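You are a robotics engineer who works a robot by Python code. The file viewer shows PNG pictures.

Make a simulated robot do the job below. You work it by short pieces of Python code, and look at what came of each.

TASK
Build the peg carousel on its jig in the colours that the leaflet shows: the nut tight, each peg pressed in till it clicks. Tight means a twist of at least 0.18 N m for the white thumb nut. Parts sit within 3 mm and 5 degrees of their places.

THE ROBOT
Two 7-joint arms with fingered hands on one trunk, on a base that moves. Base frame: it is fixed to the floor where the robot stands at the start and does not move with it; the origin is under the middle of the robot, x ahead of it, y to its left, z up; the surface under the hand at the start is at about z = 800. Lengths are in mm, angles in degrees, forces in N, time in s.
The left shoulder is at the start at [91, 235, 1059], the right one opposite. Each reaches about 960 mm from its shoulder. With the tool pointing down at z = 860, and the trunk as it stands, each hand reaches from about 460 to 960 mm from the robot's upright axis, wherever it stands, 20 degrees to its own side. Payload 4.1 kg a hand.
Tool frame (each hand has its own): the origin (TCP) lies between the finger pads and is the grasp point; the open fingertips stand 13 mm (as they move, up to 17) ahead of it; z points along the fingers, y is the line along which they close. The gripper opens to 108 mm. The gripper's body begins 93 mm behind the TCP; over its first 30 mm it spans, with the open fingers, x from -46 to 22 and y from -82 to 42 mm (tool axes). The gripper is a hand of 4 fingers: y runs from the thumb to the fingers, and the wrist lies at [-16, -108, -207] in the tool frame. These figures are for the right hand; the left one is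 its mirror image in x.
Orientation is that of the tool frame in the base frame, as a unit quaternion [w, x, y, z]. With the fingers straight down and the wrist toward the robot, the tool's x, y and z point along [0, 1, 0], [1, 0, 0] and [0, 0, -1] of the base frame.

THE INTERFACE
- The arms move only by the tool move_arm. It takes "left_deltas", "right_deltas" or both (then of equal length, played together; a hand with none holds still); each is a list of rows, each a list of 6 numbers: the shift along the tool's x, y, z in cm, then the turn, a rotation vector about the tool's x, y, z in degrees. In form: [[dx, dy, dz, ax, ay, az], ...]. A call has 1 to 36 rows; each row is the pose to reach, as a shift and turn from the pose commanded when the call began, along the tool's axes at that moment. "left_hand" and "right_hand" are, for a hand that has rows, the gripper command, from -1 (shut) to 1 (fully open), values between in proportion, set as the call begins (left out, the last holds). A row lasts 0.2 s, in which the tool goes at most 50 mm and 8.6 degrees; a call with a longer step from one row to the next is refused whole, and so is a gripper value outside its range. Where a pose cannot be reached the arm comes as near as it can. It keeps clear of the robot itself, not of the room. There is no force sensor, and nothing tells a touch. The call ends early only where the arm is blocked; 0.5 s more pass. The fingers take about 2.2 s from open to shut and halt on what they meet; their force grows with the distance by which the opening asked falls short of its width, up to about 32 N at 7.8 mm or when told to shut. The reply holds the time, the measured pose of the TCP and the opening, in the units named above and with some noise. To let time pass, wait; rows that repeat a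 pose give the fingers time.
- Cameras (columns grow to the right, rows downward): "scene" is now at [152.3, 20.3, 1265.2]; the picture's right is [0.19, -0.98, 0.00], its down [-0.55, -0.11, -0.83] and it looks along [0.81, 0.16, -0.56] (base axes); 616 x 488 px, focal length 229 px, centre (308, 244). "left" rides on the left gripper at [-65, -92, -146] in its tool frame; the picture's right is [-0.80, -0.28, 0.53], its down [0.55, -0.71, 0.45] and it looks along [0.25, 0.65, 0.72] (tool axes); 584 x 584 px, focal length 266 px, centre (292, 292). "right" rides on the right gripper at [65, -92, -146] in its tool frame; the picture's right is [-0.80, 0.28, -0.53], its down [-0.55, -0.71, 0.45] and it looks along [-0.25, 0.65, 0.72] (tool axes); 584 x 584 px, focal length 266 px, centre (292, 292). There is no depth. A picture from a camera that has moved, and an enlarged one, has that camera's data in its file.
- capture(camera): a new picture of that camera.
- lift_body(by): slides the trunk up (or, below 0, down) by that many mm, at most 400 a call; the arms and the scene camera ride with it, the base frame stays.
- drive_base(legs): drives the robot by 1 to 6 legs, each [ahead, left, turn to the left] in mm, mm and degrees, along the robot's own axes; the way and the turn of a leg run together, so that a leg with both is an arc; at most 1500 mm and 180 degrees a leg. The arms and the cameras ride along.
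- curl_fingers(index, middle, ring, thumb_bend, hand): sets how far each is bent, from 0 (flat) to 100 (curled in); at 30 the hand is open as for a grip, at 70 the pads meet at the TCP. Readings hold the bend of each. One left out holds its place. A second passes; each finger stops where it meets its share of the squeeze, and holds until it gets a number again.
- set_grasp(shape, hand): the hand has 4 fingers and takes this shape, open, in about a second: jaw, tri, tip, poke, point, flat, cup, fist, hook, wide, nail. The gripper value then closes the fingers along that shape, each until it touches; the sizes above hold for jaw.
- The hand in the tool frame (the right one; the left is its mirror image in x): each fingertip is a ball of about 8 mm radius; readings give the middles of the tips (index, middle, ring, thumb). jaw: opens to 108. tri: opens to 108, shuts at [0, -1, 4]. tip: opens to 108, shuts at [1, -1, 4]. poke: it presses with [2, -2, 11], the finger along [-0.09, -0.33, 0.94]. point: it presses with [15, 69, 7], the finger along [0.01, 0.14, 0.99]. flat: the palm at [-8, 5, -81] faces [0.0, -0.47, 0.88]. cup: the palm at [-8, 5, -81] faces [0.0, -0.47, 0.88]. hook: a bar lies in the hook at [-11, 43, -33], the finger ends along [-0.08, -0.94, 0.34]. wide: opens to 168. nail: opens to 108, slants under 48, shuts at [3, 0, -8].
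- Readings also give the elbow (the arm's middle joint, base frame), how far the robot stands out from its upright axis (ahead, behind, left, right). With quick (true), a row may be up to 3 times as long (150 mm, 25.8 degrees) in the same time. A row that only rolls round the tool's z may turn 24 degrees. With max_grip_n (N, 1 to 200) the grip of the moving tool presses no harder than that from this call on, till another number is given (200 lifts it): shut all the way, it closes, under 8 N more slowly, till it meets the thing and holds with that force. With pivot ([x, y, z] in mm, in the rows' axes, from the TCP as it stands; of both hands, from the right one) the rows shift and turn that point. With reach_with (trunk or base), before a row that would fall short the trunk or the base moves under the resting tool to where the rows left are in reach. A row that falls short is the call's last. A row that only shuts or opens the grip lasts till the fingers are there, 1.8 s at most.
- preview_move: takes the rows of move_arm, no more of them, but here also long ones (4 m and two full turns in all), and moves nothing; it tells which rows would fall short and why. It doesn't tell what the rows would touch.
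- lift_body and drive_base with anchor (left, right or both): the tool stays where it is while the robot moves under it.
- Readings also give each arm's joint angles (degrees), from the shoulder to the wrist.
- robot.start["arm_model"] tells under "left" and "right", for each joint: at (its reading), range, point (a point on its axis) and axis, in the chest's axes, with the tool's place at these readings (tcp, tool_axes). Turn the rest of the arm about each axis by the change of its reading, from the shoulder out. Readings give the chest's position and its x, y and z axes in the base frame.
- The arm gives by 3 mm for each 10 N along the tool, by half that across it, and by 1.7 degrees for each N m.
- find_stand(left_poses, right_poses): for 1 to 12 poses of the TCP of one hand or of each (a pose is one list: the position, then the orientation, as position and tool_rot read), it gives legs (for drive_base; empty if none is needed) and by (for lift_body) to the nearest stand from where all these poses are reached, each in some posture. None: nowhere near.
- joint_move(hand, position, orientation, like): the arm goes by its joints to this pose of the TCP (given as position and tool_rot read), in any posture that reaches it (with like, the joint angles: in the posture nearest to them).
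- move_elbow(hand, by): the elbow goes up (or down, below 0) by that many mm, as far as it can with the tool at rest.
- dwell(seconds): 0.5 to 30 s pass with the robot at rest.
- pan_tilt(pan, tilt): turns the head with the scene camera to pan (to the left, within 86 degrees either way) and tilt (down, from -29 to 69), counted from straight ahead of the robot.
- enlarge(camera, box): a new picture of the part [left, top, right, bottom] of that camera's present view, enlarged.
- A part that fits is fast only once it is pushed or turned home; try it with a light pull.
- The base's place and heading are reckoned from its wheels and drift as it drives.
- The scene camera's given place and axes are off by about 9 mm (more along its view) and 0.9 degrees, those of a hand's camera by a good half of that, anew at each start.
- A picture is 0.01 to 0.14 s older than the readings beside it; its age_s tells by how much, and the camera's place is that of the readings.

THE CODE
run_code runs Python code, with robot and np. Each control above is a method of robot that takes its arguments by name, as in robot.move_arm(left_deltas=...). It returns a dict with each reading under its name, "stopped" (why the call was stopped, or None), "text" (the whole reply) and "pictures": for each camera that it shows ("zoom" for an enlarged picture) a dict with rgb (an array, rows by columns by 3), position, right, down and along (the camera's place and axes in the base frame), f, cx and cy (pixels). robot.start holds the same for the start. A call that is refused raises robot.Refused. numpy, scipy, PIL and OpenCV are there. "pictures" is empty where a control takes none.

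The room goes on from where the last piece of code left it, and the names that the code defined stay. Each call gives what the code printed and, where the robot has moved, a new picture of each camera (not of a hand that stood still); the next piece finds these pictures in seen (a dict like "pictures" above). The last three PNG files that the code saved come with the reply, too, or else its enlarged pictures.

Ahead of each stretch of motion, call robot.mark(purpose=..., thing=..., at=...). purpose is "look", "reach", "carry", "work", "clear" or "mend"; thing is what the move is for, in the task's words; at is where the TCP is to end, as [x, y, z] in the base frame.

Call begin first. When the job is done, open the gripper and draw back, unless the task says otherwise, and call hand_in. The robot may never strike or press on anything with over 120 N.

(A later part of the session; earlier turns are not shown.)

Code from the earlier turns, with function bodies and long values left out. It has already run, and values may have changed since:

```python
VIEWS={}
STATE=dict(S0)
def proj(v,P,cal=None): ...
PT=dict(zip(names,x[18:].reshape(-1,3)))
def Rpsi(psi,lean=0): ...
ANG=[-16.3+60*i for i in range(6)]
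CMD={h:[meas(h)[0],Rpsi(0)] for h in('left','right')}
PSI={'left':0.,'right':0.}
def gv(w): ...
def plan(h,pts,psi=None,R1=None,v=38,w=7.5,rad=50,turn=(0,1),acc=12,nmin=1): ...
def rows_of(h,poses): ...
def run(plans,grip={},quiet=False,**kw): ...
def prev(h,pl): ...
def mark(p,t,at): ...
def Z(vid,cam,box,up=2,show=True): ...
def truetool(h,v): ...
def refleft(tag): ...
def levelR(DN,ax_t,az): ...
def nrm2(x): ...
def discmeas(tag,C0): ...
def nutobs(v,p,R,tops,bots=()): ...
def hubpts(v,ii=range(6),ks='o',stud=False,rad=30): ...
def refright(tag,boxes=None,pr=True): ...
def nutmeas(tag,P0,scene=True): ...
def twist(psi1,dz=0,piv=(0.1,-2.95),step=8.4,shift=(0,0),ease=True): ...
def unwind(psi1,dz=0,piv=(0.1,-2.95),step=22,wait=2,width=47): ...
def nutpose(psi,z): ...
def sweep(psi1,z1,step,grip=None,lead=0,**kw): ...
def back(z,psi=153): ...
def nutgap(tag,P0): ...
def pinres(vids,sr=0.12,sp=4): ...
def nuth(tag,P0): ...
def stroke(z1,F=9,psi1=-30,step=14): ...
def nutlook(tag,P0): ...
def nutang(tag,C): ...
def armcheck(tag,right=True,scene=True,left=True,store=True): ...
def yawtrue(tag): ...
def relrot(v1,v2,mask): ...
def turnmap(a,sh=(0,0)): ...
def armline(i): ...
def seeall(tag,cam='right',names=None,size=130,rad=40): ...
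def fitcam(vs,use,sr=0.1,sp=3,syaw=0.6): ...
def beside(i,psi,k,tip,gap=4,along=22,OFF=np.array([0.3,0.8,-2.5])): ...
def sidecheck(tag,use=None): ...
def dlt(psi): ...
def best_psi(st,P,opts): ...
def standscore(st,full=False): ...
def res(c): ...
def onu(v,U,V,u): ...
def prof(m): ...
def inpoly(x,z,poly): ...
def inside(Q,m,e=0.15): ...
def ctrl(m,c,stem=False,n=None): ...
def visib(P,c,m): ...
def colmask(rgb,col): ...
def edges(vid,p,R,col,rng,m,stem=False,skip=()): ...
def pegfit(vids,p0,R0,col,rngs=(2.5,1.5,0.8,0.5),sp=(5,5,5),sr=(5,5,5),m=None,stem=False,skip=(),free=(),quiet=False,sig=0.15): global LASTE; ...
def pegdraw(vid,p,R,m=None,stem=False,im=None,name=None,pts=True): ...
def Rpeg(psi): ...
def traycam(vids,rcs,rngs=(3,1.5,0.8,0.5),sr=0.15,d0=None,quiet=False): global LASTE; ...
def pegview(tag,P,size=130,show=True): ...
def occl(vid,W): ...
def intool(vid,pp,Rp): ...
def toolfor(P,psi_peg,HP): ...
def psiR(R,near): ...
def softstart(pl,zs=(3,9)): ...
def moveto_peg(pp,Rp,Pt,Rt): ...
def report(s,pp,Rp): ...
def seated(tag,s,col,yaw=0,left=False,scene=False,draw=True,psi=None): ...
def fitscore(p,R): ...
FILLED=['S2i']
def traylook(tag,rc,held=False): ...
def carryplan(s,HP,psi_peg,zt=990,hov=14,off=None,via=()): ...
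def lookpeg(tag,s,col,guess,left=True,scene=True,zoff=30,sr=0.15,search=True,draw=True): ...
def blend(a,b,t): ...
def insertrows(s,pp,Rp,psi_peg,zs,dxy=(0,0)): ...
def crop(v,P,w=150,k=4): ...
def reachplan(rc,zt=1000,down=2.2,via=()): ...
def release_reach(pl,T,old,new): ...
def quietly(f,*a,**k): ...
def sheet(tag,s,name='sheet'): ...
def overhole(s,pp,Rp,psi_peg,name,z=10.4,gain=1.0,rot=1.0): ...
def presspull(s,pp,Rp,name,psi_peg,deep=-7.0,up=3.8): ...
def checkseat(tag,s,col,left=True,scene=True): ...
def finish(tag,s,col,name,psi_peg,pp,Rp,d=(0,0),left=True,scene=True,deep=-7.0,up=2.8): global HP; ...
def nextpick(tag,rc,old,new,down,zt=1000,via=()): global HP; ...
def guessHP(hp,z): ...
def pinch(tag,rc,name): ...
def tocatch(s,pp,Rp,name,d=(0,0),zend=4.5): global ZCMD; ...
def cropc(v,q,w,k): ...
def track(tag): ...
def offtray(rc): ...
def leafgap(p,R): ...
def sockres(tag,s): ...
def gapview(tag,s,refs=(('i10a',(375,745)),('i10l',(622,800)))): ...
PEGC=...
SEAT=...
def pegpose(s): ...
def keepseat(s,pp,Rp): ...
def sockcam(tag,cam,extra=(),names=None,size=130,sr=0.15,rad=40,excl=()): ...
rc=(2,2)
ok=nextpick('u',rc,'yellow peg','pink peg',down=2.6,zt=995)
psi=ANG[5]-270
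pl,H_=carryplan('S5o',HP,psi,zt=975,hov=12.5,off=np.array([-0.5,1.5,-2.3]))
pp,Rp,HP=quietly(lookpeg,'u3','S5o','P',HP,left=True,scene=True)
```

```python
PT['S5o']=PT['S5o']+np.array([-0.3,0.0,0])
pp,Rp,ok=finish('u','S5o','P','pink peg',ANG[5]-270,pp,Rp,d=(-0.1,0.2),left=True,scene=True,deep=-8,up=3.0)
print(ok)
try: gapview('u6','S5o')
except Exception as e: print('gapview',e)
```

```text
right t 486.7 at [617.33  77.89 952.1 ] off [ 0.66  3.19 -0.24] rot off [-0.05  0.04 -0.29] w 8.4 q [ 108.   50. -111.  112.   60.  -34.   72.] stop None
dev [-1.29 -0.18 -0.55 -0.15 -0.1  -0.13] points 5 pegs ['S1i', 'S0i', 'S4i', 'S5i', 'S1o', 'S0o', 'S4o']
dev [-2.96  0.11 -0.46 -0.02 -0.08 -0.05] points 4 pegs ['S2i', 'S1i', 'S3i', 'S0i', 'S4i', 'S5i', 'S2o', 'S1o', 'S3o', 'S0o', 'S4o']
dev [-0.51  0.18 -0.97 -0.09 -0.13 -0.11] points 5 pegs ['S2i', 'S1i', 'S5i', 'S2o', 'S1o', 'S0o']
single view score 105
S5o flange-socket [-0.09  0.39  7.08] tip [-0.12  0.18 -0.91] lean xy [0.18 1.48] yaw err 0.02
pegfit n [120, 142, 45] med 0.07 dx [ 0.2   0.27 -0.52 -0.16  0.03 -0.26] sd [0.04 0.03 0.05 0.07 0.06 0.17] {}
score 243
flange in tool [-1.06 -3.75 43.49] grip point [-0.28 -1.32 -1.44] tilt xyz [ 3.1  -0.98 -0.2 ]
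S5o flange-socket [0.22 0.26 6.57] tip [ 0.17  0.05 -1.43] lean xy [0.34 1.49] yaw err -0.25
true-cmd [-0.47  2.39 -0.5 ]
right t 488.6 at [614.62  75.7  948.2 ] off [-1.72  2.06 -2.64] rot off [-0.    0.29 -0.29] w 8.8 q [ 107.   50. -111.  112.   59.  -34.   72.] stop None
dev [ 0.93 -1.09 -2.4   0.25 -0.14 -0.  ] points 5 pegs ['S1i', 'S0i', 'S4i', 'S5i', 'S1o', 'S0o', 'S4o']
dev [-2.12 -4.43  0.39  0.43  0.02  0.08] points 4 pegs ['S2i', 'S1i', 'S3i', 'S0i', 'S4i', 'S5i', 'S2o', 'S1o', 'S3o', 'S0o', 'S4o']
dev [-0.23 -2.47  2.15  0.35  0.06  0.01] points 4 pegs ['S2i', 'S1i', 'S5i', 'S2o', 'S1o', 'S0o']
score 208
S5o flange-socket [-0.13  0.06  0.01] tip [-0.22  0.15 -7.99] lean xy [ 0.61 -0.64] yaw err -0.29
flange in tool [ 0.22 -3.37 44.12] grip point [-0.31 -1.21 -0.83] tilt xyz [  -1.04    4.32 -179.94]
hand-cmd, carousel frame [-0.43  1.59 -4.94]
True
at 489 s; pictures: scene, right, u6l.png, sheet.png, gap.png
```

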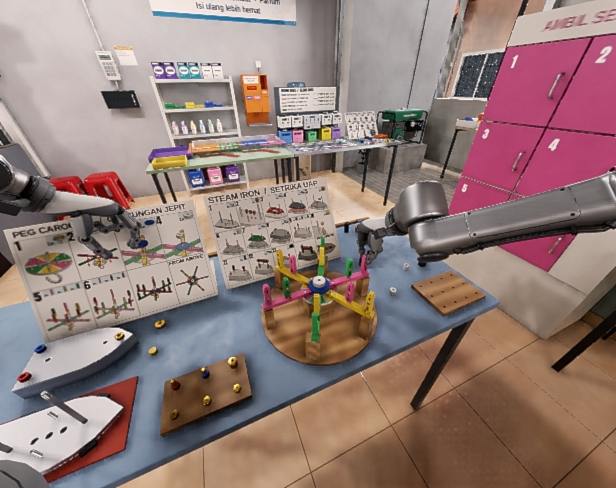

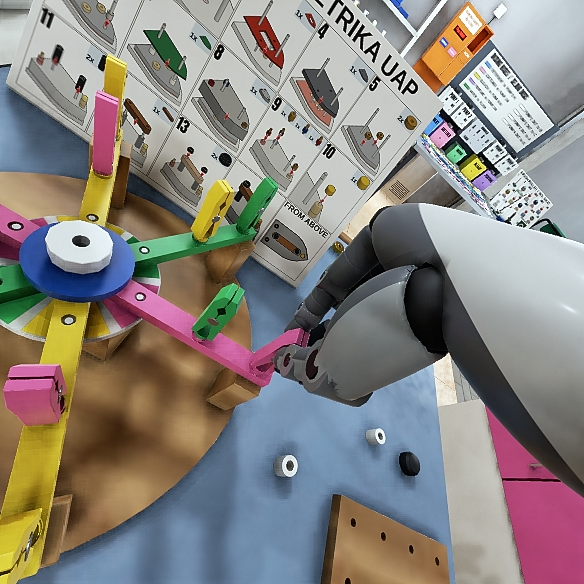

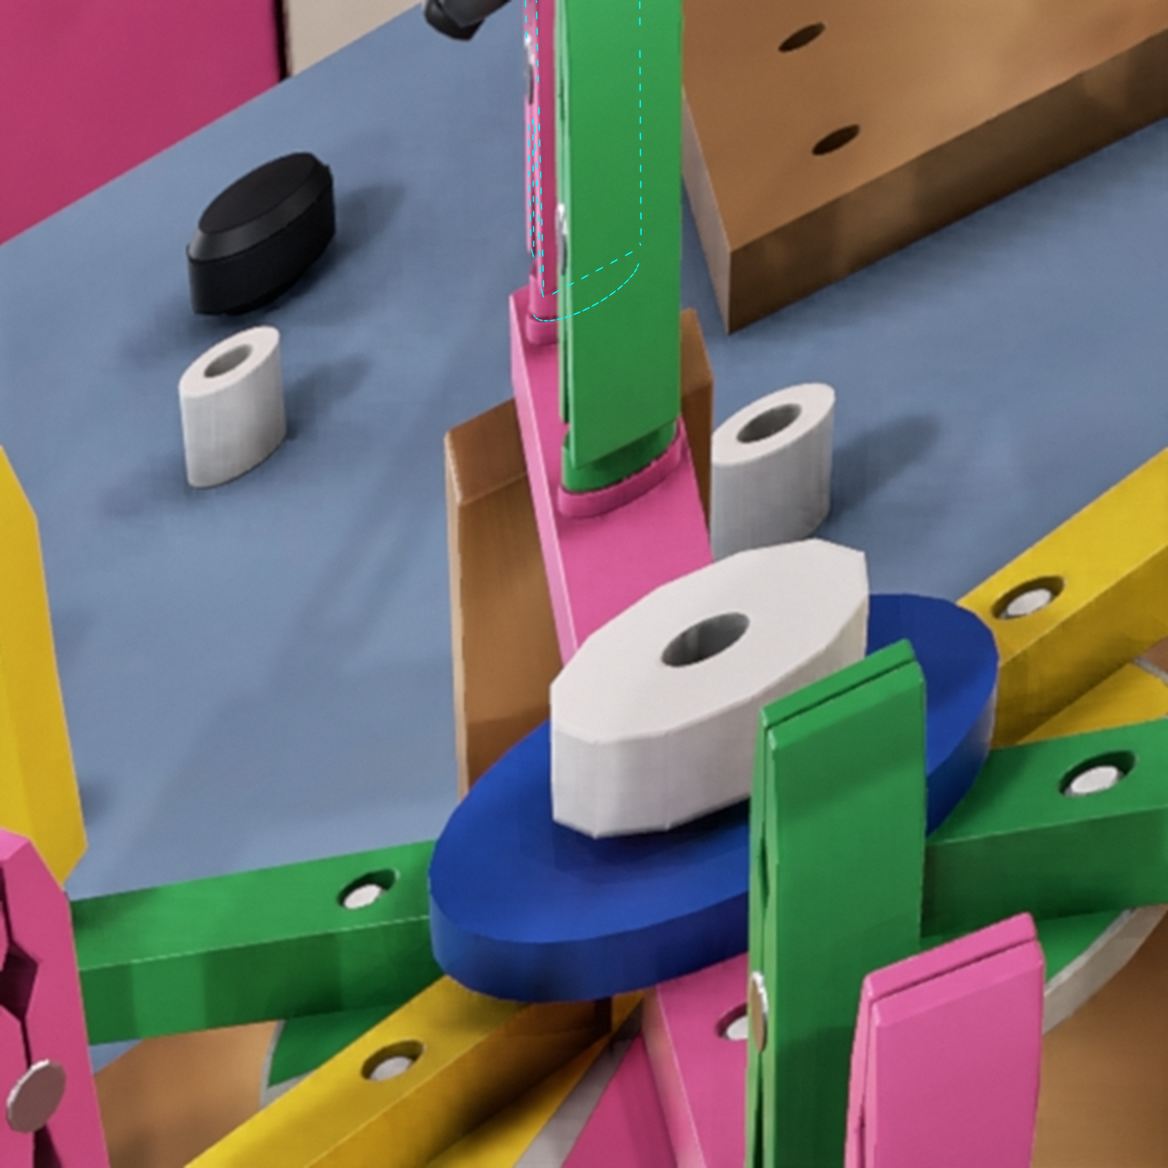

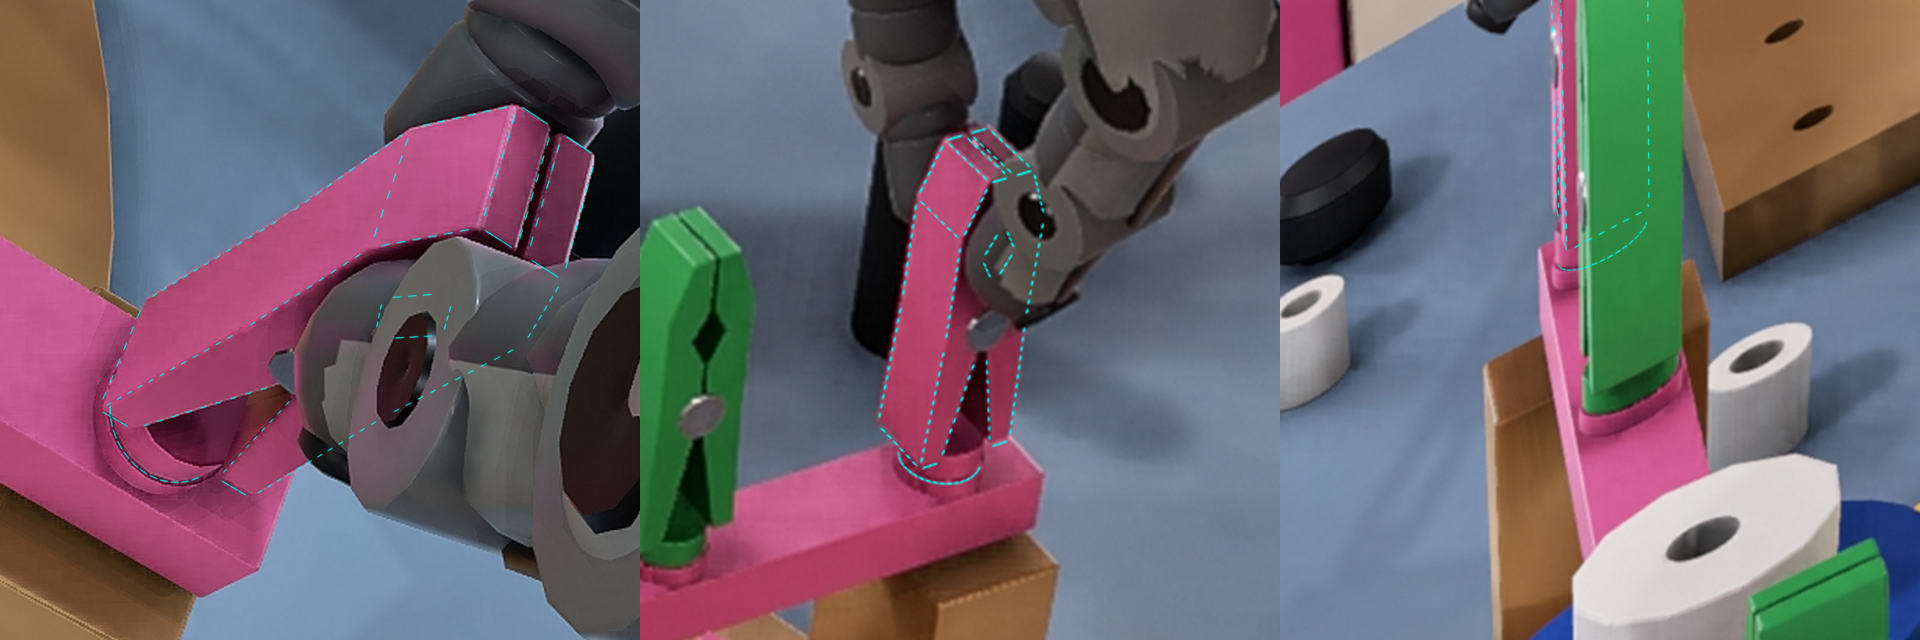

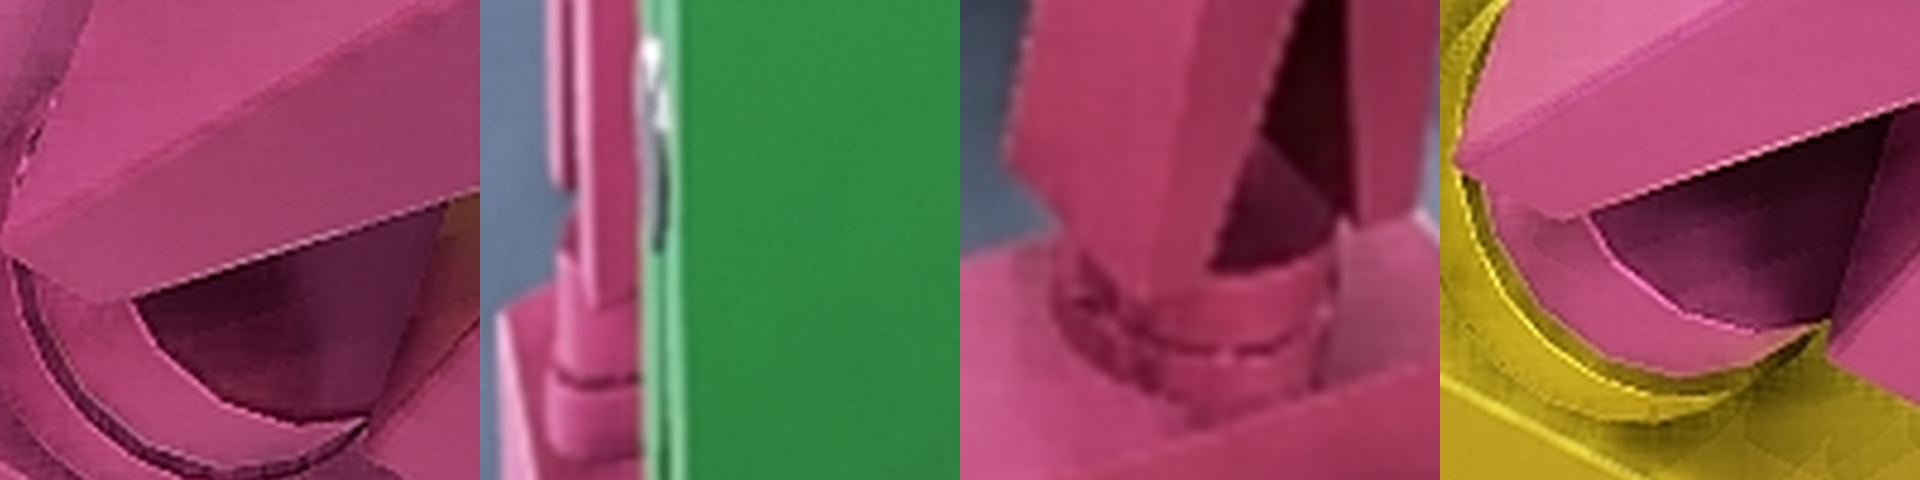

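```python
keepseat('S5o',pp,Rp); FILLED.append('S5o')
print(CMD['right'], PSI)
```

```text
[array([616.35,  73.64, 950.84]), array([[-0.25,  0.97,  0.04],
       [ 0.97,  0.25,  0.01],
       [-0.  ,  0.04, -1.  ]])] {'left': np.float64(-43.65560879385372), 'right': np.float64(14.38846490883023)}
at 489 s; pictures: none, as the robot has not moved
```

```python
c,Rc=CMD['right']; c1=c-np.array([0,0,2.0]); keep=CMD['right']
END=[590,-30,1050]
CMD['right']=[c1+[0,0,22],Rc]
a=plan('right',[[c1[0],c1[1],1035],END],PSI['right'],v=36,acc=14,rad=40)
CMD['right']=keep
mid=[q for q in a[0] if q[0][2]>c1[2]+30]
pl=([(c1,Rc)]*2+[(c1+[0,0,z],Rc) for z in (2,9,22)]+mid,a[1])
for q in pl[0]: print(np.round(q[0],1))
t=robot.preview_move(right_deltas=rows_of('right',pl[0]))['text']; print(t.split('\n')[0])
if 'every row' in t:
    mark('clear','pink peg',END)
    run({'right':pl},{'right':1.0})
```

```text
[616.3  73.6 948.8]
[616.3  73.6 948.8]
[616.3  73.6 950.8]
[616.3  73.6 957.8]
[616.3  73.6 970.8]
[616.3  73.5 998.8]
[ 613.2   61.3 1029.1]
[ 605.1   29.2 1041.4]
[ 596.8   -3.1 1046.1]
[ 591.7  -23.3 1049. ]
[ 590.  -30. 1050.]
every row is in reach
right t 491.3 at [ 589.89  -27.04 1048.3 ] off [-0.11  2.96 -1.7 ] rot off [ 0.18 -0.14 -0.14] w 104.6 q [ 118.   63. -112.  110.   94.  -36.   38.] stop None
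at 491 s; pictures: scene, right
```

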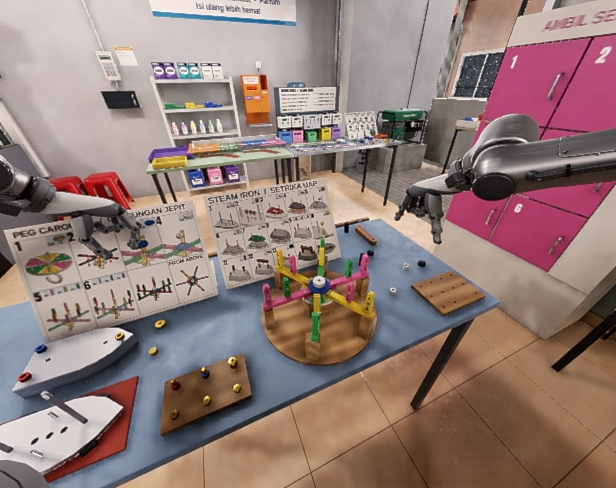

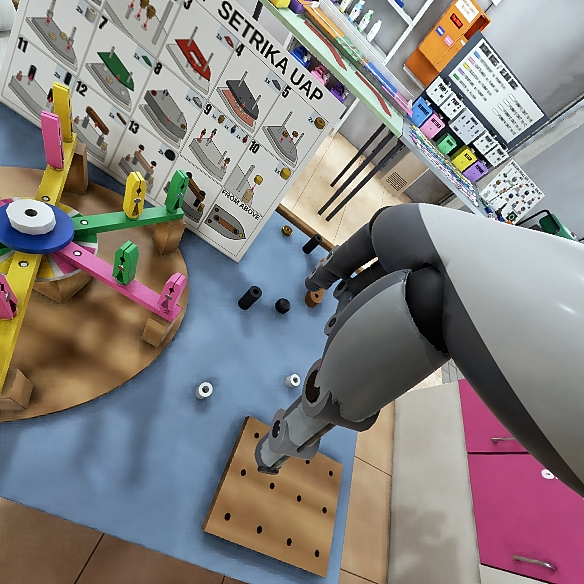

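```python
for tag,cam,kw in (('fS','scene',dict(size=103)),('fL','left',dict(size=110,rad=60)),('fR','right',{})):
    try: sockcam(tag,cam,excl=FILLED,sr=0.5,**kw)
    except Exception as e: print(tag,'fail',repr(e))
for s in sorted(FILLED):
    vs=[t+'~'+s for t in ('fS','fL','fR') if t+'~'+s in VIEWS]
    P,R=pegpose(s)
    try:
        p_,R_=pegfit(vs,P,R,PEGC[s],rngs=(1.5,1,0.7,0.5),sp=(1,1,2),sr=(2,2,5),quiet=True)
        print(PEGC[s],len(vs),fitscore(p_,R_),end=' '); report(s,p_,R_)
    except Exception as e: print(s,'fail',repr(e))
from PIL import Image
z1=robot.enlarge(camera='scene',box=[250,230,390,370])['pictures']['zoom']['rgb']
z2=robot.enlarge(camera='scene',box=[0,200,225,345])['pictures']['zoom']['rgb']
z3=robot.enlarge(camera='left',box=[300,0,584,284])['pictures']['zoom']['rgb']
Image.fromarray(z1).save('fin1.png'); Image.fromarray(z2).save('fin2.png'); Image.fromarray(z3).save('fin3.png')
```

```text
dev [-3.4  -0.97 -0.33  0.1  -0.1  -0.06] points 3 pegs ['S2i', 'S1i', 'S3i', 'S0i', 'S4i', 'S5i', 'S2o', 'S1o', 'S3o', 'S0o', 'S4o', 'S5o']
dev [-0.39 -0.4  -0.3  -0.03 -0.11 -0.11] points 4 pegs ['S2i', 'S1i', 'S5i', 'S2o', 'S1o', 'S0o']
dev [-0.75 -0.51 -1.3   0.16  0.11 -0.12] points 4 pegs ['S1i', 'S0i', 'S5i', 'S1o', 'S0o', 'S5o']
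Y 3 337 S0i flange-socket [-0.19 -0.09  0.21] tip [-0.22 -0.07 -7.79] lean xy [ 0.19 -0.15] yaw err 0.12
G 3 311 S0o flange-socket [-0.2   0.    0.34] tip [-0.36 -0.09 -7.66] lean xy [1.1  0.66] yaw err 6.44
P 3 366 S1i flange-socket [-0.11 -0.08  0.33] tip [-0.11 -0.07 -7.67] lean xy [ 0.03 -0.09] yaw err 0.64
Y 3 333 S1o flange-socket [ 0.42 -0.17  0.56] tip [ 0.48 -0.14 -7.44] lean xy [-0.45 -0.24] yaw err -2.25
G 2 247 S2i flange-socket [0.17 0.22 0.38] tip [ 0.01  0.22 -7.62] lean xy [ 1.14 -0.01] yaw err 1.65
P 2 274 S2o flange-socket [-0.13  0.29  0.39] tip [-0.15  0.36 -7.61] lean xy [ 0.14 -0.48] yaw err -0.62
Y 1 130 S3i flange-socket [-24.52   4.31  32.19] tip [-23.98   4.22  24.2 ] lean xy [-3.87  0.61] yaw err 1.72
G 1 115 S3o flange-socket [-8.25  0.8  12.75] tip [-8.01  0.65  4.76] lean xy [-1.71  1.09] yaw err 4.96
P 1 159 S4i flange-socket [-0.43  0.03  0.15] tip [-0.47  0.06 -7.85] lean xy [ 0.33 -0.22] yaw err -0.85
Y 1 179 S4o flange-socket [-0.51 -0.16  0.66] tip [-0.4  -0.08 -7.34] lean xy [-0.77 -0.6 ] yaw err -1.50
G 3 333 S5i flange-socket [ 0.11 -0.01 -0.04] tip [ 0.05  0.01 -8.04] lean xy [ 0.4  -0.12] yaw err 0.63
P 2 307 S5o flange-socket [-0.03 -0.18  0.45] tip [-0.08 -0.17 -7.55] lean xy [ 0.32 -0.08] yaw err 1.14
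at 491 s; pictures: fin1.png, fin2.png, fin3.png
```

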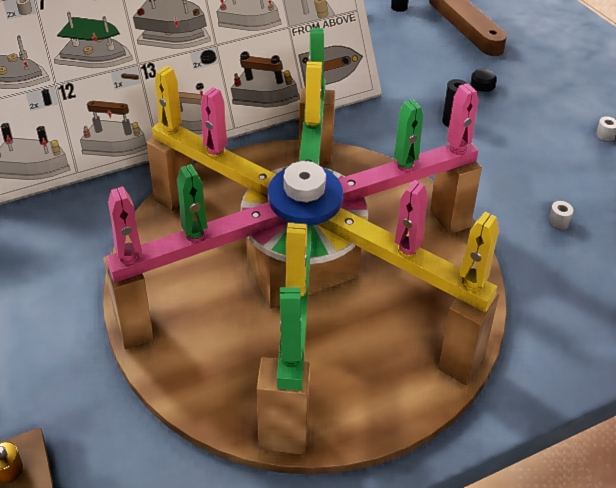

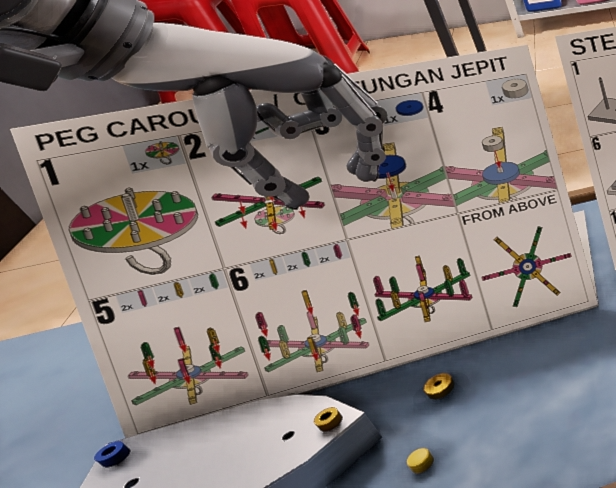

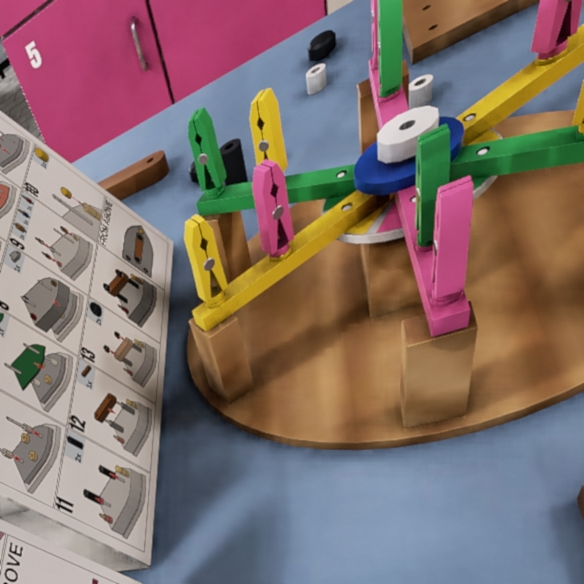

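```python
def refit(s,tags=('fS','fL','fR'),yaws=(-6,0,6),sp=(1,1,2)):
    vs=[t+'~'+s for t in tags if t+'~'+s in VIEWS]; i=int(s[1]); out=[]
    for y in yaws:
        p_,R_=pegfit(vs,PT[s]+[0,0,0.35],Rpeg(ANG[i]-90+y),PEGC[s],rngs=(1.2,0.8,0.6,0.5),sp=sp,sr=(2,2,8),quiet=True)
        sc=fitscore(p_,R_); print(s,'start',y,'score',sc,end=' '); report(s,p_,R_); out.append((sc,p_,R_))
    return vs,max(out,key=lambda x:x[0])
vs,(sc,p_,R_)=refit('S0o')
for v in vs: pegdraw(v,p_,R_,pts=False)
print(vs)
```

```text
S0o start -6 score 314 S0o flange-socket [-0.2   0.01  0.34] tip [-0.35 -0.08 -7.66] lean xy [1.08 0.66] yaw err 6.49
S0o start 0 score 312 S0o flange-socket [-0.2   0.    0.34] tip [-0.35 -0.09 -7.66] lean xy [1.09 0.67] yaw err 6.46
S0o start 6 score 312 S0o flange-socket [-0.2  -0.    0.34] tip [-0.35 -0.1  -7.66] lean xy [1.09 0.67] yaw err 6.45
['fS~S0o', 'fL~S0o', 'fR~S0o']
at 491 s; pictures: fS~S0o.png, fL~S0o.png, fR~S0o.png
```

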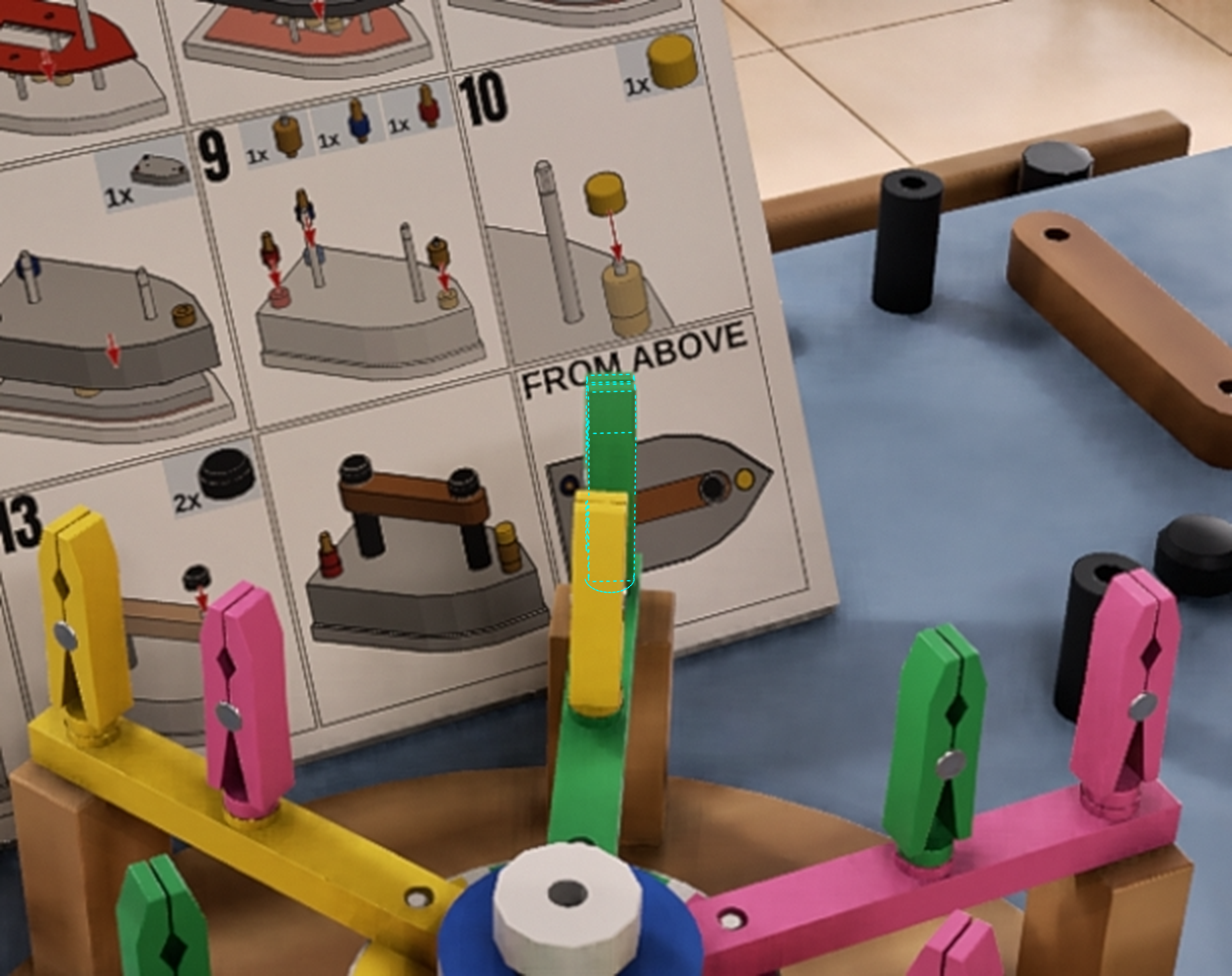

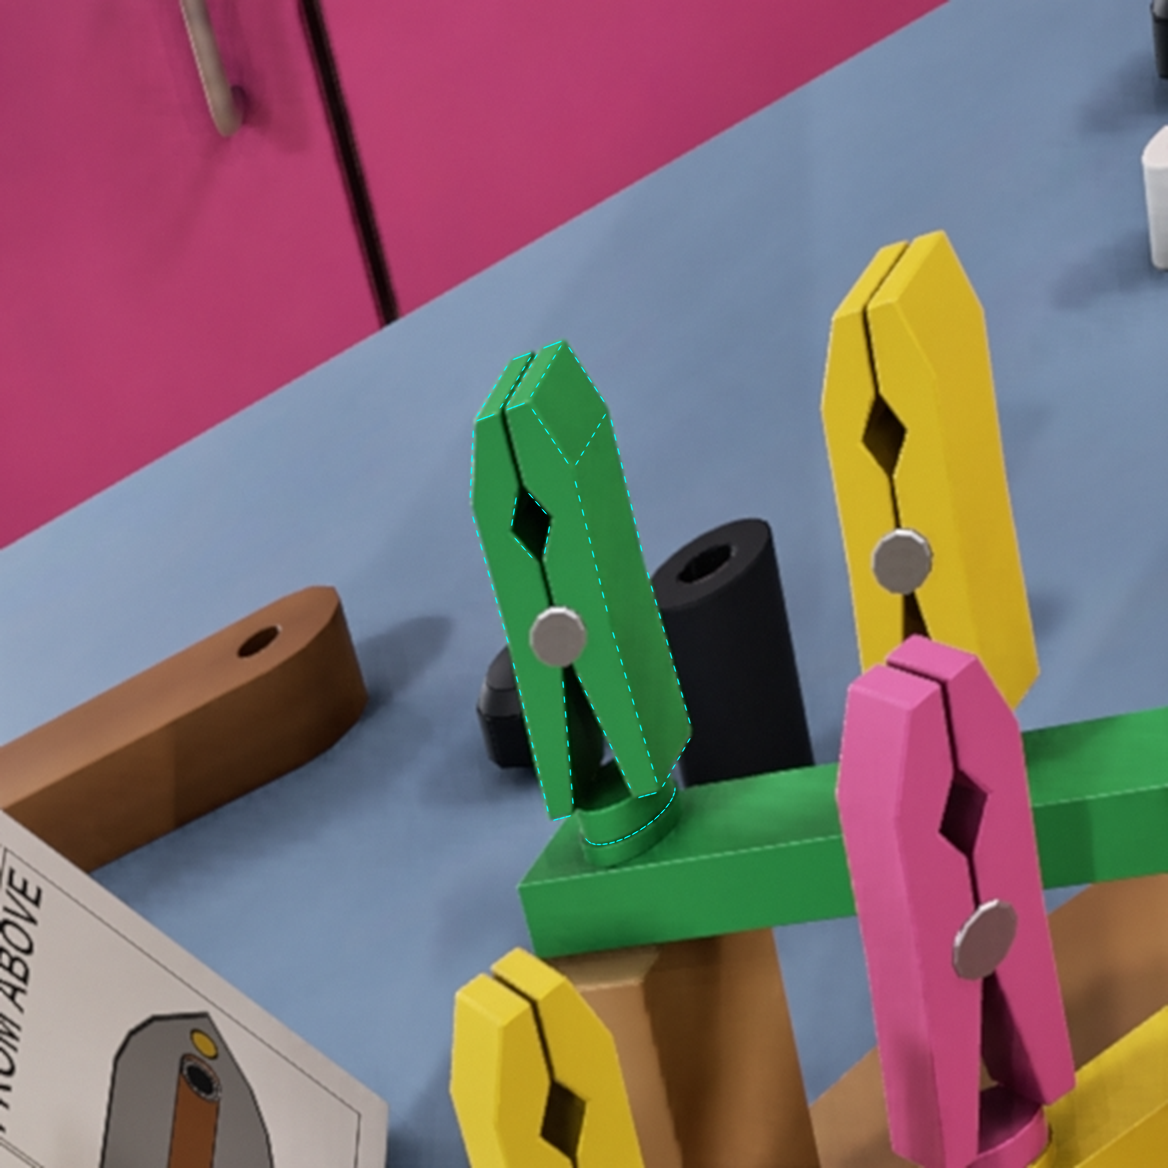

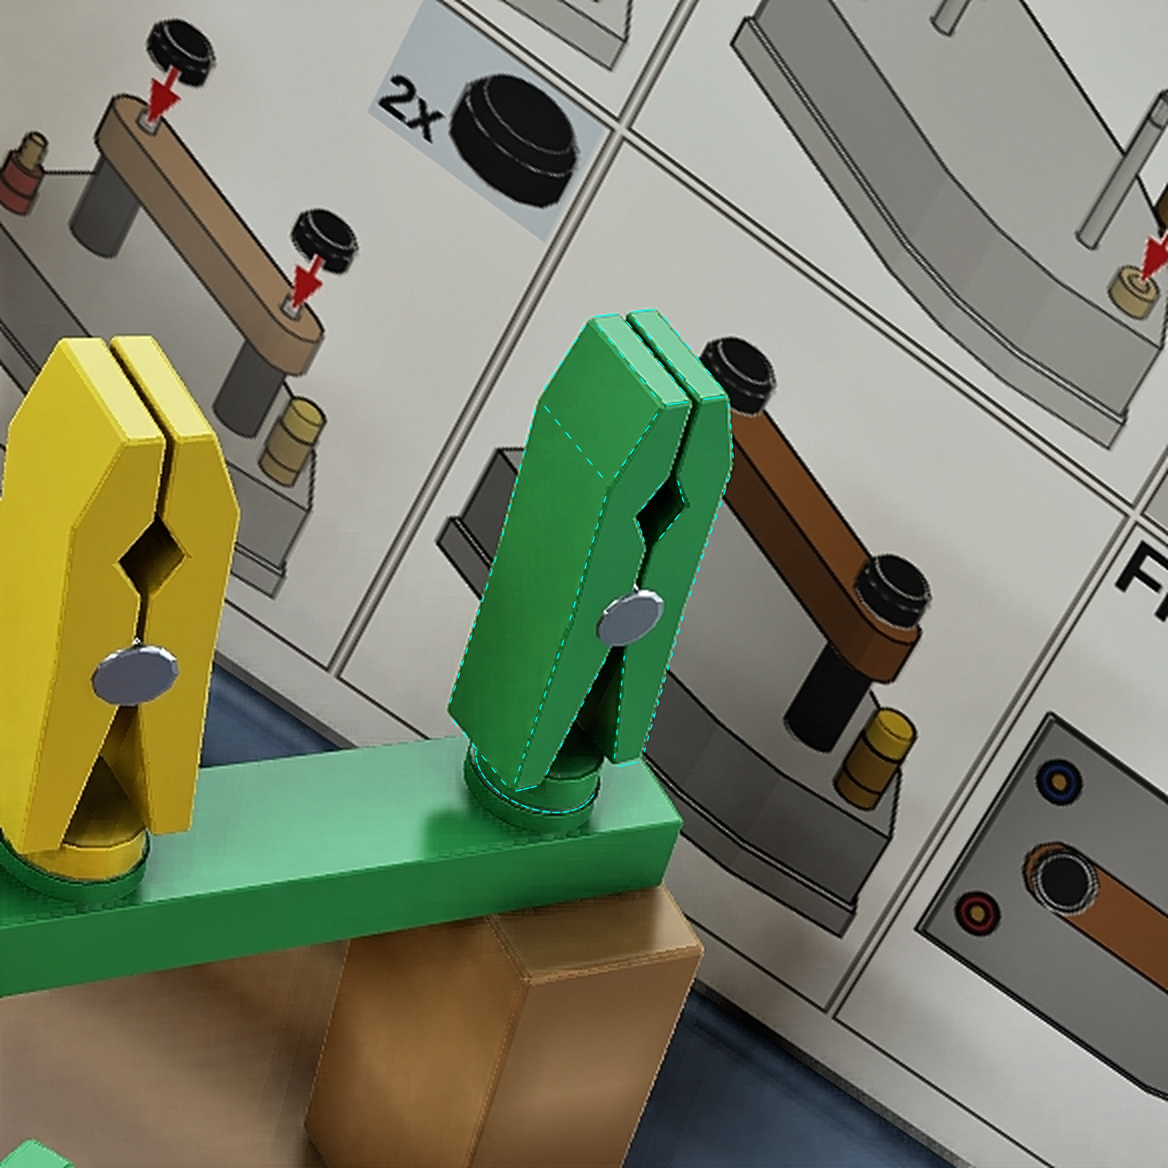

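```python
ks=[k for k in VIEWS if '~' in k]
tags=[]
for k in ks:
    t=k.split('~')[0][:-1]
    if t not in tags: tags.append(t)
print(tags)
print({s:(np.round(SEAT[s][0],2).tolist(),np.round(SEAT[s][1],2).tolist(),round(SEAT[s][2],2)) for s in SEAT})
```

```text
['r4', 'r5', 'r6', 's2', 's3', 's5', 's6', 't2', 't3', 't5', 't6', 'u2', 'u3', 'u5', 'u6', 'f']
{'S2i': ([0.0, 0.0, 0.39], [1.59, 0.4], 1.0), 'S1i': ([-0.1, 0.4, 0.3], [0.3, -0.6], 0.6), 'S3i': ([0.1, -0.2, 0.1], [-0.4, 0.4], -0.3), 'S0i': ([0.08, 0.0, 0.23], [0.74, 0.0], -0.4), 'S4i': ([-0.13, 0.17, 0.19], [-0.3, -0.4], -0.7), 'S5i': ([-0.3, 0.15, 0.4], [0.7, -0.46], -0.4), 'S2o': ([-0.04, -0.6, 0.28], [-0.4, 0.7], -0.8), 'S1o': ([-0.1, 0.4, 0.54], [0.0, -0.37], 0.4), 'S3o': ([-0.4, -0.44, 0.58], [-1.25, 0.72], np.float64(-1.07)), 'S0o': ([-0.19, 0.03, 0.21], [0.21, 0.08], np.float64(-0.29)), 'S4o': ([-0.18, -0.04, 0.32], [-1.0, -1.82], np.float64(-0.02)), 'S5o': ([-0.13, 0.06, 0.01], [0.61, -0.64], np.float64(-0.29))}
at 491 s; pictures: none, as the robot has not moved
```

```python
def yawof(s,R_):
    a=np.degrees(np.arctan2(R_[1,0],R_[0,0])); return (a-ANG[int(s[1])]+90)%180-90
for s in ['S0o','S3o','S3i','S1o','S4o']:
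    for t in tags:
        vs=[t+c+'~'+s for c in 'RLS' if t+c+'~'+s in VIEWS]
        if not vs: continue
        try:
            p_,R_=pegfit(vs,PT[s]+[0,0,0.35],Rpeg(ANG[int(s[1])]-90),PEGC[s],rngs=(1.5,1,0.7,0.5),sp=(0.3,0.3,0.15),sr=(1.5,1.5,8),quiet=True)
            print(s,t,[v.split('~')[0][-1] for v in vs],[len(e['i']) for e in LASTE],'pos',(p_-PT[s]).round(1),'lean',np.degrees(R_[:2,2]).round(1),'yaw %.1f'%yawof(s,R_))
        except Exception as e: print(s,t,'fail')
```

```text
S0o t2 ['S'] [86] pos [-0.2 -1.2  0.4] lean [1.  1.6] yaw 2.8
S0o t3 ['R', 'L', 'S'] [92, 159, 57] pos [-0.3 -1.   0.1] lean [1.  0.9] yaw 5.6
S0o t5 ['R', 'S'] [126, 51] pos [-3.7 -0.4  3.8] lean [-2.   1.2] yaw 2.3
S0o t6 ['R', 'S'] [126, 62] pos [-2.7 -0.5  2.8] lean [-1.3  1. ] yaw 3.1
S0o u2 ['S'] [80] pos [-0.3 -1.3  0.4] lean [1.5 0.8] yaw 2.3
S0o u3 ['R', 'L', 'S'] [177, 153, 79] pos [-0.1  0.1  0.4] lean [1.  0.6] yaw 6.9
S0o u5 ['R', 'L', 'S'] [177, 157, 81] pos [0.1 0.2 0.4] lean [0.8 0.5] yaw 7.7
S0o u6 ['R', 'L', 'S'] [177, 148, 81] pos [0.1 0.1 0.3] lean [0.7 0.5] yaw 7.7
S0o f ['R', 'L', 'S'] [175, 154, 81] pos [-0.2 -0.   0.3] lean [1.1 0.7] yaw 6.5
S3o s2 ['S'] [152] pos [0.1 0.1 0.4] lean [-0.1  1. ] yaw 4.4
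S3o s3 ['S'] [157] pos [-0.1 -0.7  0.4] lean [0.  1.1] yaw 4.7
S3o s5 ['S'] [136] pos [ 0.  -0.6  0.4] lean [0.2 0.9] yaw 4.2
S3o s6 ['S'] [143] pos [ 0.  -0.8  0.4] lean [-0.1  1. ] yaw 4.6
S3o t2 ['S'] [156] pos [ 0.1 -0.6  0.4] lean [-0.1  0.9] yaw 4.8
S3o t3 ['R', 'S'] [71, 136] pos [0.2 0.1 0.3] lean [-0.3  0.6] yaw 4.5
S3o t5 ['R', 'S'] [78, 83] pos [ 0.1 -0.1  0.3] lean [-0.5  0.7] yaw 4.7
S3o t6 ['S'] [154] pos [0.  0.1 0.4] lean [-0.3  0.9] yaw 4.5
S3o u2 ['S'] [153] pos [-0.1 -0.1  0.4] lean [-0.2  0.8] yaw 4.0
S3o u3 ['S'] [154] pos [-0.2 -0.9  0.4] lean [-0.2  1. ] yaw 4.4
S3o u5 ['S'] [151] pos [-0.2 -0.9  0.4] lean [-0.1  0.8] yaw 4.0
S3o u6 ['S'] [149] pos [-0.3 -0.7  0.3] lean [-0.4  0.8] yaw 4.6
S3o f ['S'] [143] pos [-0.3 -1.   0.4] lean [-0.1  1. ] yaw 4.2
S3i r4 ['R', 'S'] [42, 44] pos [0.2 0.3 0.4] lean [ 0.8 -0.1] yaw -1.6
S3i r5 ['R', 'S'] [26, 41] pos [0.2 0.2 0.4] lean [0.1 0.2] yaw -1.6
S3i r6 ['R', 'S'] [33, 38] pos [0.  0.1 0.5] lean [ 0.8 -0.1] yaw -1.3
S3i s2 ['S'] [100] pos [-0.  -0.3  0.4] lean [ 0.2 -0.4] yaw 1.5
S3i s3 ['S'] [87] pos [-0.2 -0.8  0.4] lean [0.5 0. ] yaw 0.4
S3i s5 ['S'] [101] pos [-0.1 -0.6  0.4] lean [ 0.7 -0.1] yaw -0.8
S3i s6 ['S'] [104] pos [-0.1 -0.8  0.4] lean [0.5 0.2] yaw -0.7
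S3i t2 ['S'] [113] pos [-0.2 -0.8  0.4] lean [0.6 0.1] yaw -0.9
S3i t3 ['R', 'S'] [138, 58] pos [-0.2 -0.2  2.5] lean [ 0.4 -0.1] yaw -0.4
S3i t5 ['R', 'S'] [142, 70] pos [-0.2 -0.3  1.9] lean [ 0.4 -0.2] yaw -0.4
S3i t6 ['R', 'S'] [140, 79] pos [-0.3 -0.2  1.4] lean [ 0.4 -0.2] yaw -0.2
S3i u2 ['S'] [97] pos [-0.1 -0.6  0.4] lean [ 0.2 -0.3] yaw 1.4
S3i u3 ['S'] [97] pos [-0.2 -1.   0.4] lean [0.4 0.3] yaw -0.4
S3i u5 ['S'] [92] pos [-0.2 -0.8  0.4] lean [ 0.4 -0.1] yaw -0.2
S3i u6 ['S'] [89] pos [-0.2 -0.8  0.4] lean [ 0. -0.] yaw 0.2
S3i f ['S'] [96] pos [-0.2 -0.9  0.4] lean [ 0.3 -0.1] yaw 0.1
S1o r4 ['R', 'S'] [160] pos [ 0.5 -0.4  0.4] lean [ 0.3 -0.6] yaw -2.3
S1o r5 ['R', 'S'] [158] pos [ 0.6 -0.4  0.4] lean [ 0.2 -0.5] yaw -2.2
S1o r6 ['R', 'S'] [2, 175] pos [ 1.9 -0.5  0.4] lean [-1.  -0.4] yaw -2.7
S1o s2 ['S'] [168] pos [ 0.6 -0.5  0.4] lean [-0.2 -0.3] yaw -2.4
S1o s3 ['R', 'L', 'S'] [162, 163, 156] pos [ 0.5 -0.2  0.4] lean [-0.4 -0.4] yaw -2.3
S1o s5 ['R', 'L', 'S'] [161, 164, 159] pos [ 0.5 -0.2  0.3] lean [-0.4 -0.4] yaw -2.2
S1o s6 ['R', 'L', 'S'] [165, 162, 157] pos [ 0.5 -0.2  0.4] lean [-0.4 -0.3] yaw -2.3
S1o t2 ['S'] [169] pos [ 0.9 -0.   0.4] lean [-0.9 -0.4] yaw -2.5
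S1o t3 ['L', 'S'] [158, 138] pos [ 0.8 -0.4  0.4] lean [-0.4 -0.4] yaw -2.6
S1o t5 ['S'] [149] pos [ 0.7 -0.6  0.4] lean [-0.  -0.3] yaw -3.1
S1o t6 ['S'] [151] pos [ 0.9 -0.6  0.4] lean [-0.4 -0.3] yaw -2.9
S1o u2 ['S'] [175] pos [ 1.6 -0.2  0.4] lean [-0.9 -0.5] yaw -2.4
S1o u3 ['R', 'L', 'S'] [85, 166, 156] pos [ 0.4 -0.2  0.6] lean [-0.6  0. ] yaw -2.2
S1o u5 ['R', 'L', 'S'] [85, 167, 166] pos [ 0.5 -0.2  0.6] lean [-0.6 -0. ] yaw -2.2
S1o u6 ['R', 'L', 'S'] [85, 161, 164] pos [ 0.5 -0.2  0.5] lean [-0.6  0.1] yaw -2.3
S1o f ['R', 'L', 'S'] [103, 157, 153] pos [ 0.4 -0.2  0.6] lean [-0.5 -0.2] yaw -2.2
S4o u2 ['S'] [179] pos [-0.7  0.3  0.3] lean [-1.1 -0.8] yaw -1.4
S4o u3 ['R', 'S'] [95, 165] pos [-0.  -0.1 -0. ] lean [-0.6 -1.1] yaw -0.9
S4o u5 ['R', 'S'] [84, 175] pos [-0.  -0.1  0.1] lean [-0.7 -1. ] yaw -0.8
S4o u6 ['R', 'S'] [83, 175] pos [-0.1 -0.1 -0.2] lean [-0.7 -0.9] yaw -0.8
S4o f ['S'] [179] pos [-0.3 -0.3  0.4] lean [-0.7 -0.6] yaw -1.5
at 491 s; pictures: none, as the robot has not moved
```

```python
s='S0o'
for t in ['t3','u3','u5','u6','f']:
    for c in 'LR':
        v=t+c+'~'+s
        if v not in VIEWS: continue
        p_,R_=pegfit([v],PT[s]+[-0.2,0,0.35],Rpeg(ANG[0]-90+6),'G',rngs=(1.5,1,0.7,0.5),sp=(1,1,0.02),sr=(3,3,8),quiet=True)
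        print(v,[len(e['i']) for e in LASTE],'pos',(p_-PT[s]).round(2),'lean',np.degrees(R_[:2,2]).round(2),'yaw %.2f'%yawof(s,R_))
```

```text
t3L~S0o [161] pos [-0.55  0.26  0.35] lean [ 1.22 -0.17] yaw 6.66
t3R~S0o [98] pos [ 0.43 -1.22  0.35] lean [-0.16  1.29] yaw 5.24
u3L~S0o [158] pos [-0.36  0.72  0.35] lean [1.18 0.04] yaw 6.55
u3R~S0o [176] pos [-0.7  -0.05  0.35] lean [2.05 0.8 ] yaw 8.08
u5L~S0o [158] pos [-0.32  1.07  0.35] lean [ 1.14 -0.42] yaw 7.32
u5R~S0o [175] pos [-0.73 -0.05  0.35] lean [2.04 0.8 ] yaw 8.06
u6L~S0o [148] pos [-0.31  1.14  0.35] lean [ 1.04 -0.31] yaw 7.55
u6R~S0o [171] pos [-2.38 -0.53  1.92] lean [1.09 0.49] yaw 8.49
fL~S0o [153] pos [-0.5   0.78  0.35] lean [1.24 0.08] yaw 6.14
fR~S0o [176] pos [-0.09  0.11  0.35] lean [0.98 0.59] yaw 6.85
at 491 s; pictures: none, as the robot has not moved
```

```python
s='S0o'; psi=ANG[3]-90; Rt=Rpsi(psi)
T=PT[s]+[-0.2,0,0.3]-Rt@np.array([0.2,-1.4,44.2]); G=T-np.array([-1.2,0.9,-1.8])
a=plan('right',[[G[0]-8,G[1]-14,1020],[G[0],G[1],G[2]+33]],psi,v=40,acc=14,rad=40,turn=(0.0,0.85))
mid=[q for q in a[0] if not(np.linalg.norm((q[0]-G)[:2])<5 and q[0][2]<G[2]+34)]
tail=[(np.r_[G[:2],G[2]+z],Rt) for z in (32,20,10,3,0)]
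pl=(mid+tail,psi)
for q in pl[0]: print(np.round(q[0],1),round(psiR(q[1],psi),1))
t=robot.preview_move(right_deltas=rows_of('right',pl[0]))['text']; print(t.split('\n')[0])
def quick(tag,s,col,y0=0,left=True,scene=True):
    ex=['S0o']+FILLED; vs=[]
    keep=SEAT.pop(s)
    try:
        sockcam(tag+'R','right',excl=ex,sr=0.5); q=proj(tag+'R',PT[s]+[0,0,30]); Z(tag+'a','right',[q[0]-55,q[1]-55,q[0]+55,q[1]+55],show=False); vs.append(tag+'a')
        if scene:
            sockcam(tag+'S','scene',size=103,excl=ex,sr=0.5); q=proj(tag+'S',PT[s]+[0,0,30]); Z(tag+'s','scene',[q[0]-51,q[1]-41,q[0]+52,q[1]+41],show=False); vs.append(tag+'s')
        if left:
            sockcam(tag+'L','left',size=110,rad=60,excl=ex,sr=0.5); q=proj(tag+'L',PT[s]+[0,0,30]); x0=min(q[0]-55,474); y0=max(q[1]-55,0); Z(tag+'l','left',[x0,y0,x0+110,y0+110],show=False); vs.append(tag+'l')
    finally: SEAT[s]=keep
    best=None
    for y in (y0-4,y0,y0+4):
        p_,R_=pegfit(vs,PT[s]+[0,0,0.35],Rpeg(ANG[int(s[1])]-90+y+(180 if int(s[1])==0 else 0)),col,rngs=(1.5,1,0.7,0.5),sp=(1,1,1),sr=(2,2,8),quiet=True); sc=fitscore(p_,R_)
        if best is None or sc>best[0]: best=(sc,p_,R_)
    sc,p_,R_=best; print('score',sc); report(s,p_,R_); hp=intool(tag+'a',p_,R_)
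    print('true-cmd',(truetool('right',tag+'a')[0]-CMD['right'][0]).round(2))
    for v in vs: pegdraw(v,p_,R_,pts=False)
    return p_,R_,hp
if 'every row' in t:
    mark('mend','green peg turned on its stem',T)
    run({'right':pl},{'right':gv(21)}); print(STATE['right_fingertips'])
    pp,Rp,hp=quick('v1','S0o','G',6); sheet('v1','S0o')
```

```text
[ 593.7  -24.2 1049.1] 15.4
[ 604.2   -7.5 1046.4] 19.2
[ 617.9   14.1 1043. ] 25.7
[ 631.    35.  1039.7] 33.1
[ 643.1   54.1 1036.7] 40.6
[ 654.9   72.8 1033.8] 48.1
[ 667.    91.9 1030.7] 55.5
[ 680.2  112.8 1027.4] 63.0
[ 696.1  138.  1022.5] 70.5
[ 711.5  162.8 1005.5] 74.4
[716.6 171.5 987.4] 74.4
[717.9 173.8 980. ] 74.4
[717.9 173.8 968. ] 74.4
[717.9 173.8 958. ] 74.4
[717.9 173.8 951. ] 74.4
[717.9 173.8 948. ] 74.4
every row is in reach
right t 495.5 at [718.55 174.97 946.  ] off [ 0.67  1.17 -1.98] rot off [-0.08  0.24 -0.03] w 21.1 q [ 95.  20. -76.  51. 124. -65. -50.] stop None
[[0.2, 18.3, 4.5], [-10.2, -2.9, -50.9], [-26.6, -7.9, -59.0], [-1.2, -18.8, 3.7]]
dev [-2.59  0.46 -0.54  0.05 -0.06 -0.21] points 5 pegs ['S2i', 'S1i', 'S0i', 'S5i', 'S2o', 'S1o']
dev [-3.39  0.24 -0.45  0.12 -0.17 -0.05] points 3 pegs ['S2i', 'S1i', 'S3i', 'S0i', 'S4i', 'S5i', 'S2o', 'S1o', 'S3o', 'S4o', 'S5o']
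dev [-0.36 -0.25 -0.38 -0.02 -0.12 -0.12] points 4 pegs ['S2i', 'S1i', 'S5i', 'S2o', 'S1o']
score 257
S0o flange-socket [-0.12  0.03  0.46] tip [-0.25 -0.07 -7.54] lean xy [0.97 0.7 ] yaw err 6.92
flange in tool [-0.43 -1.72 43.47] grip point [-0.88 -1.05 -1.52] tilt xyz [ 0.81  0.63 -7.17]
true-cmd [-1.49  1.43 -2.37]
at 496 s; pictures: scene, right, v1s.png, v1l.png, sheet.png
```

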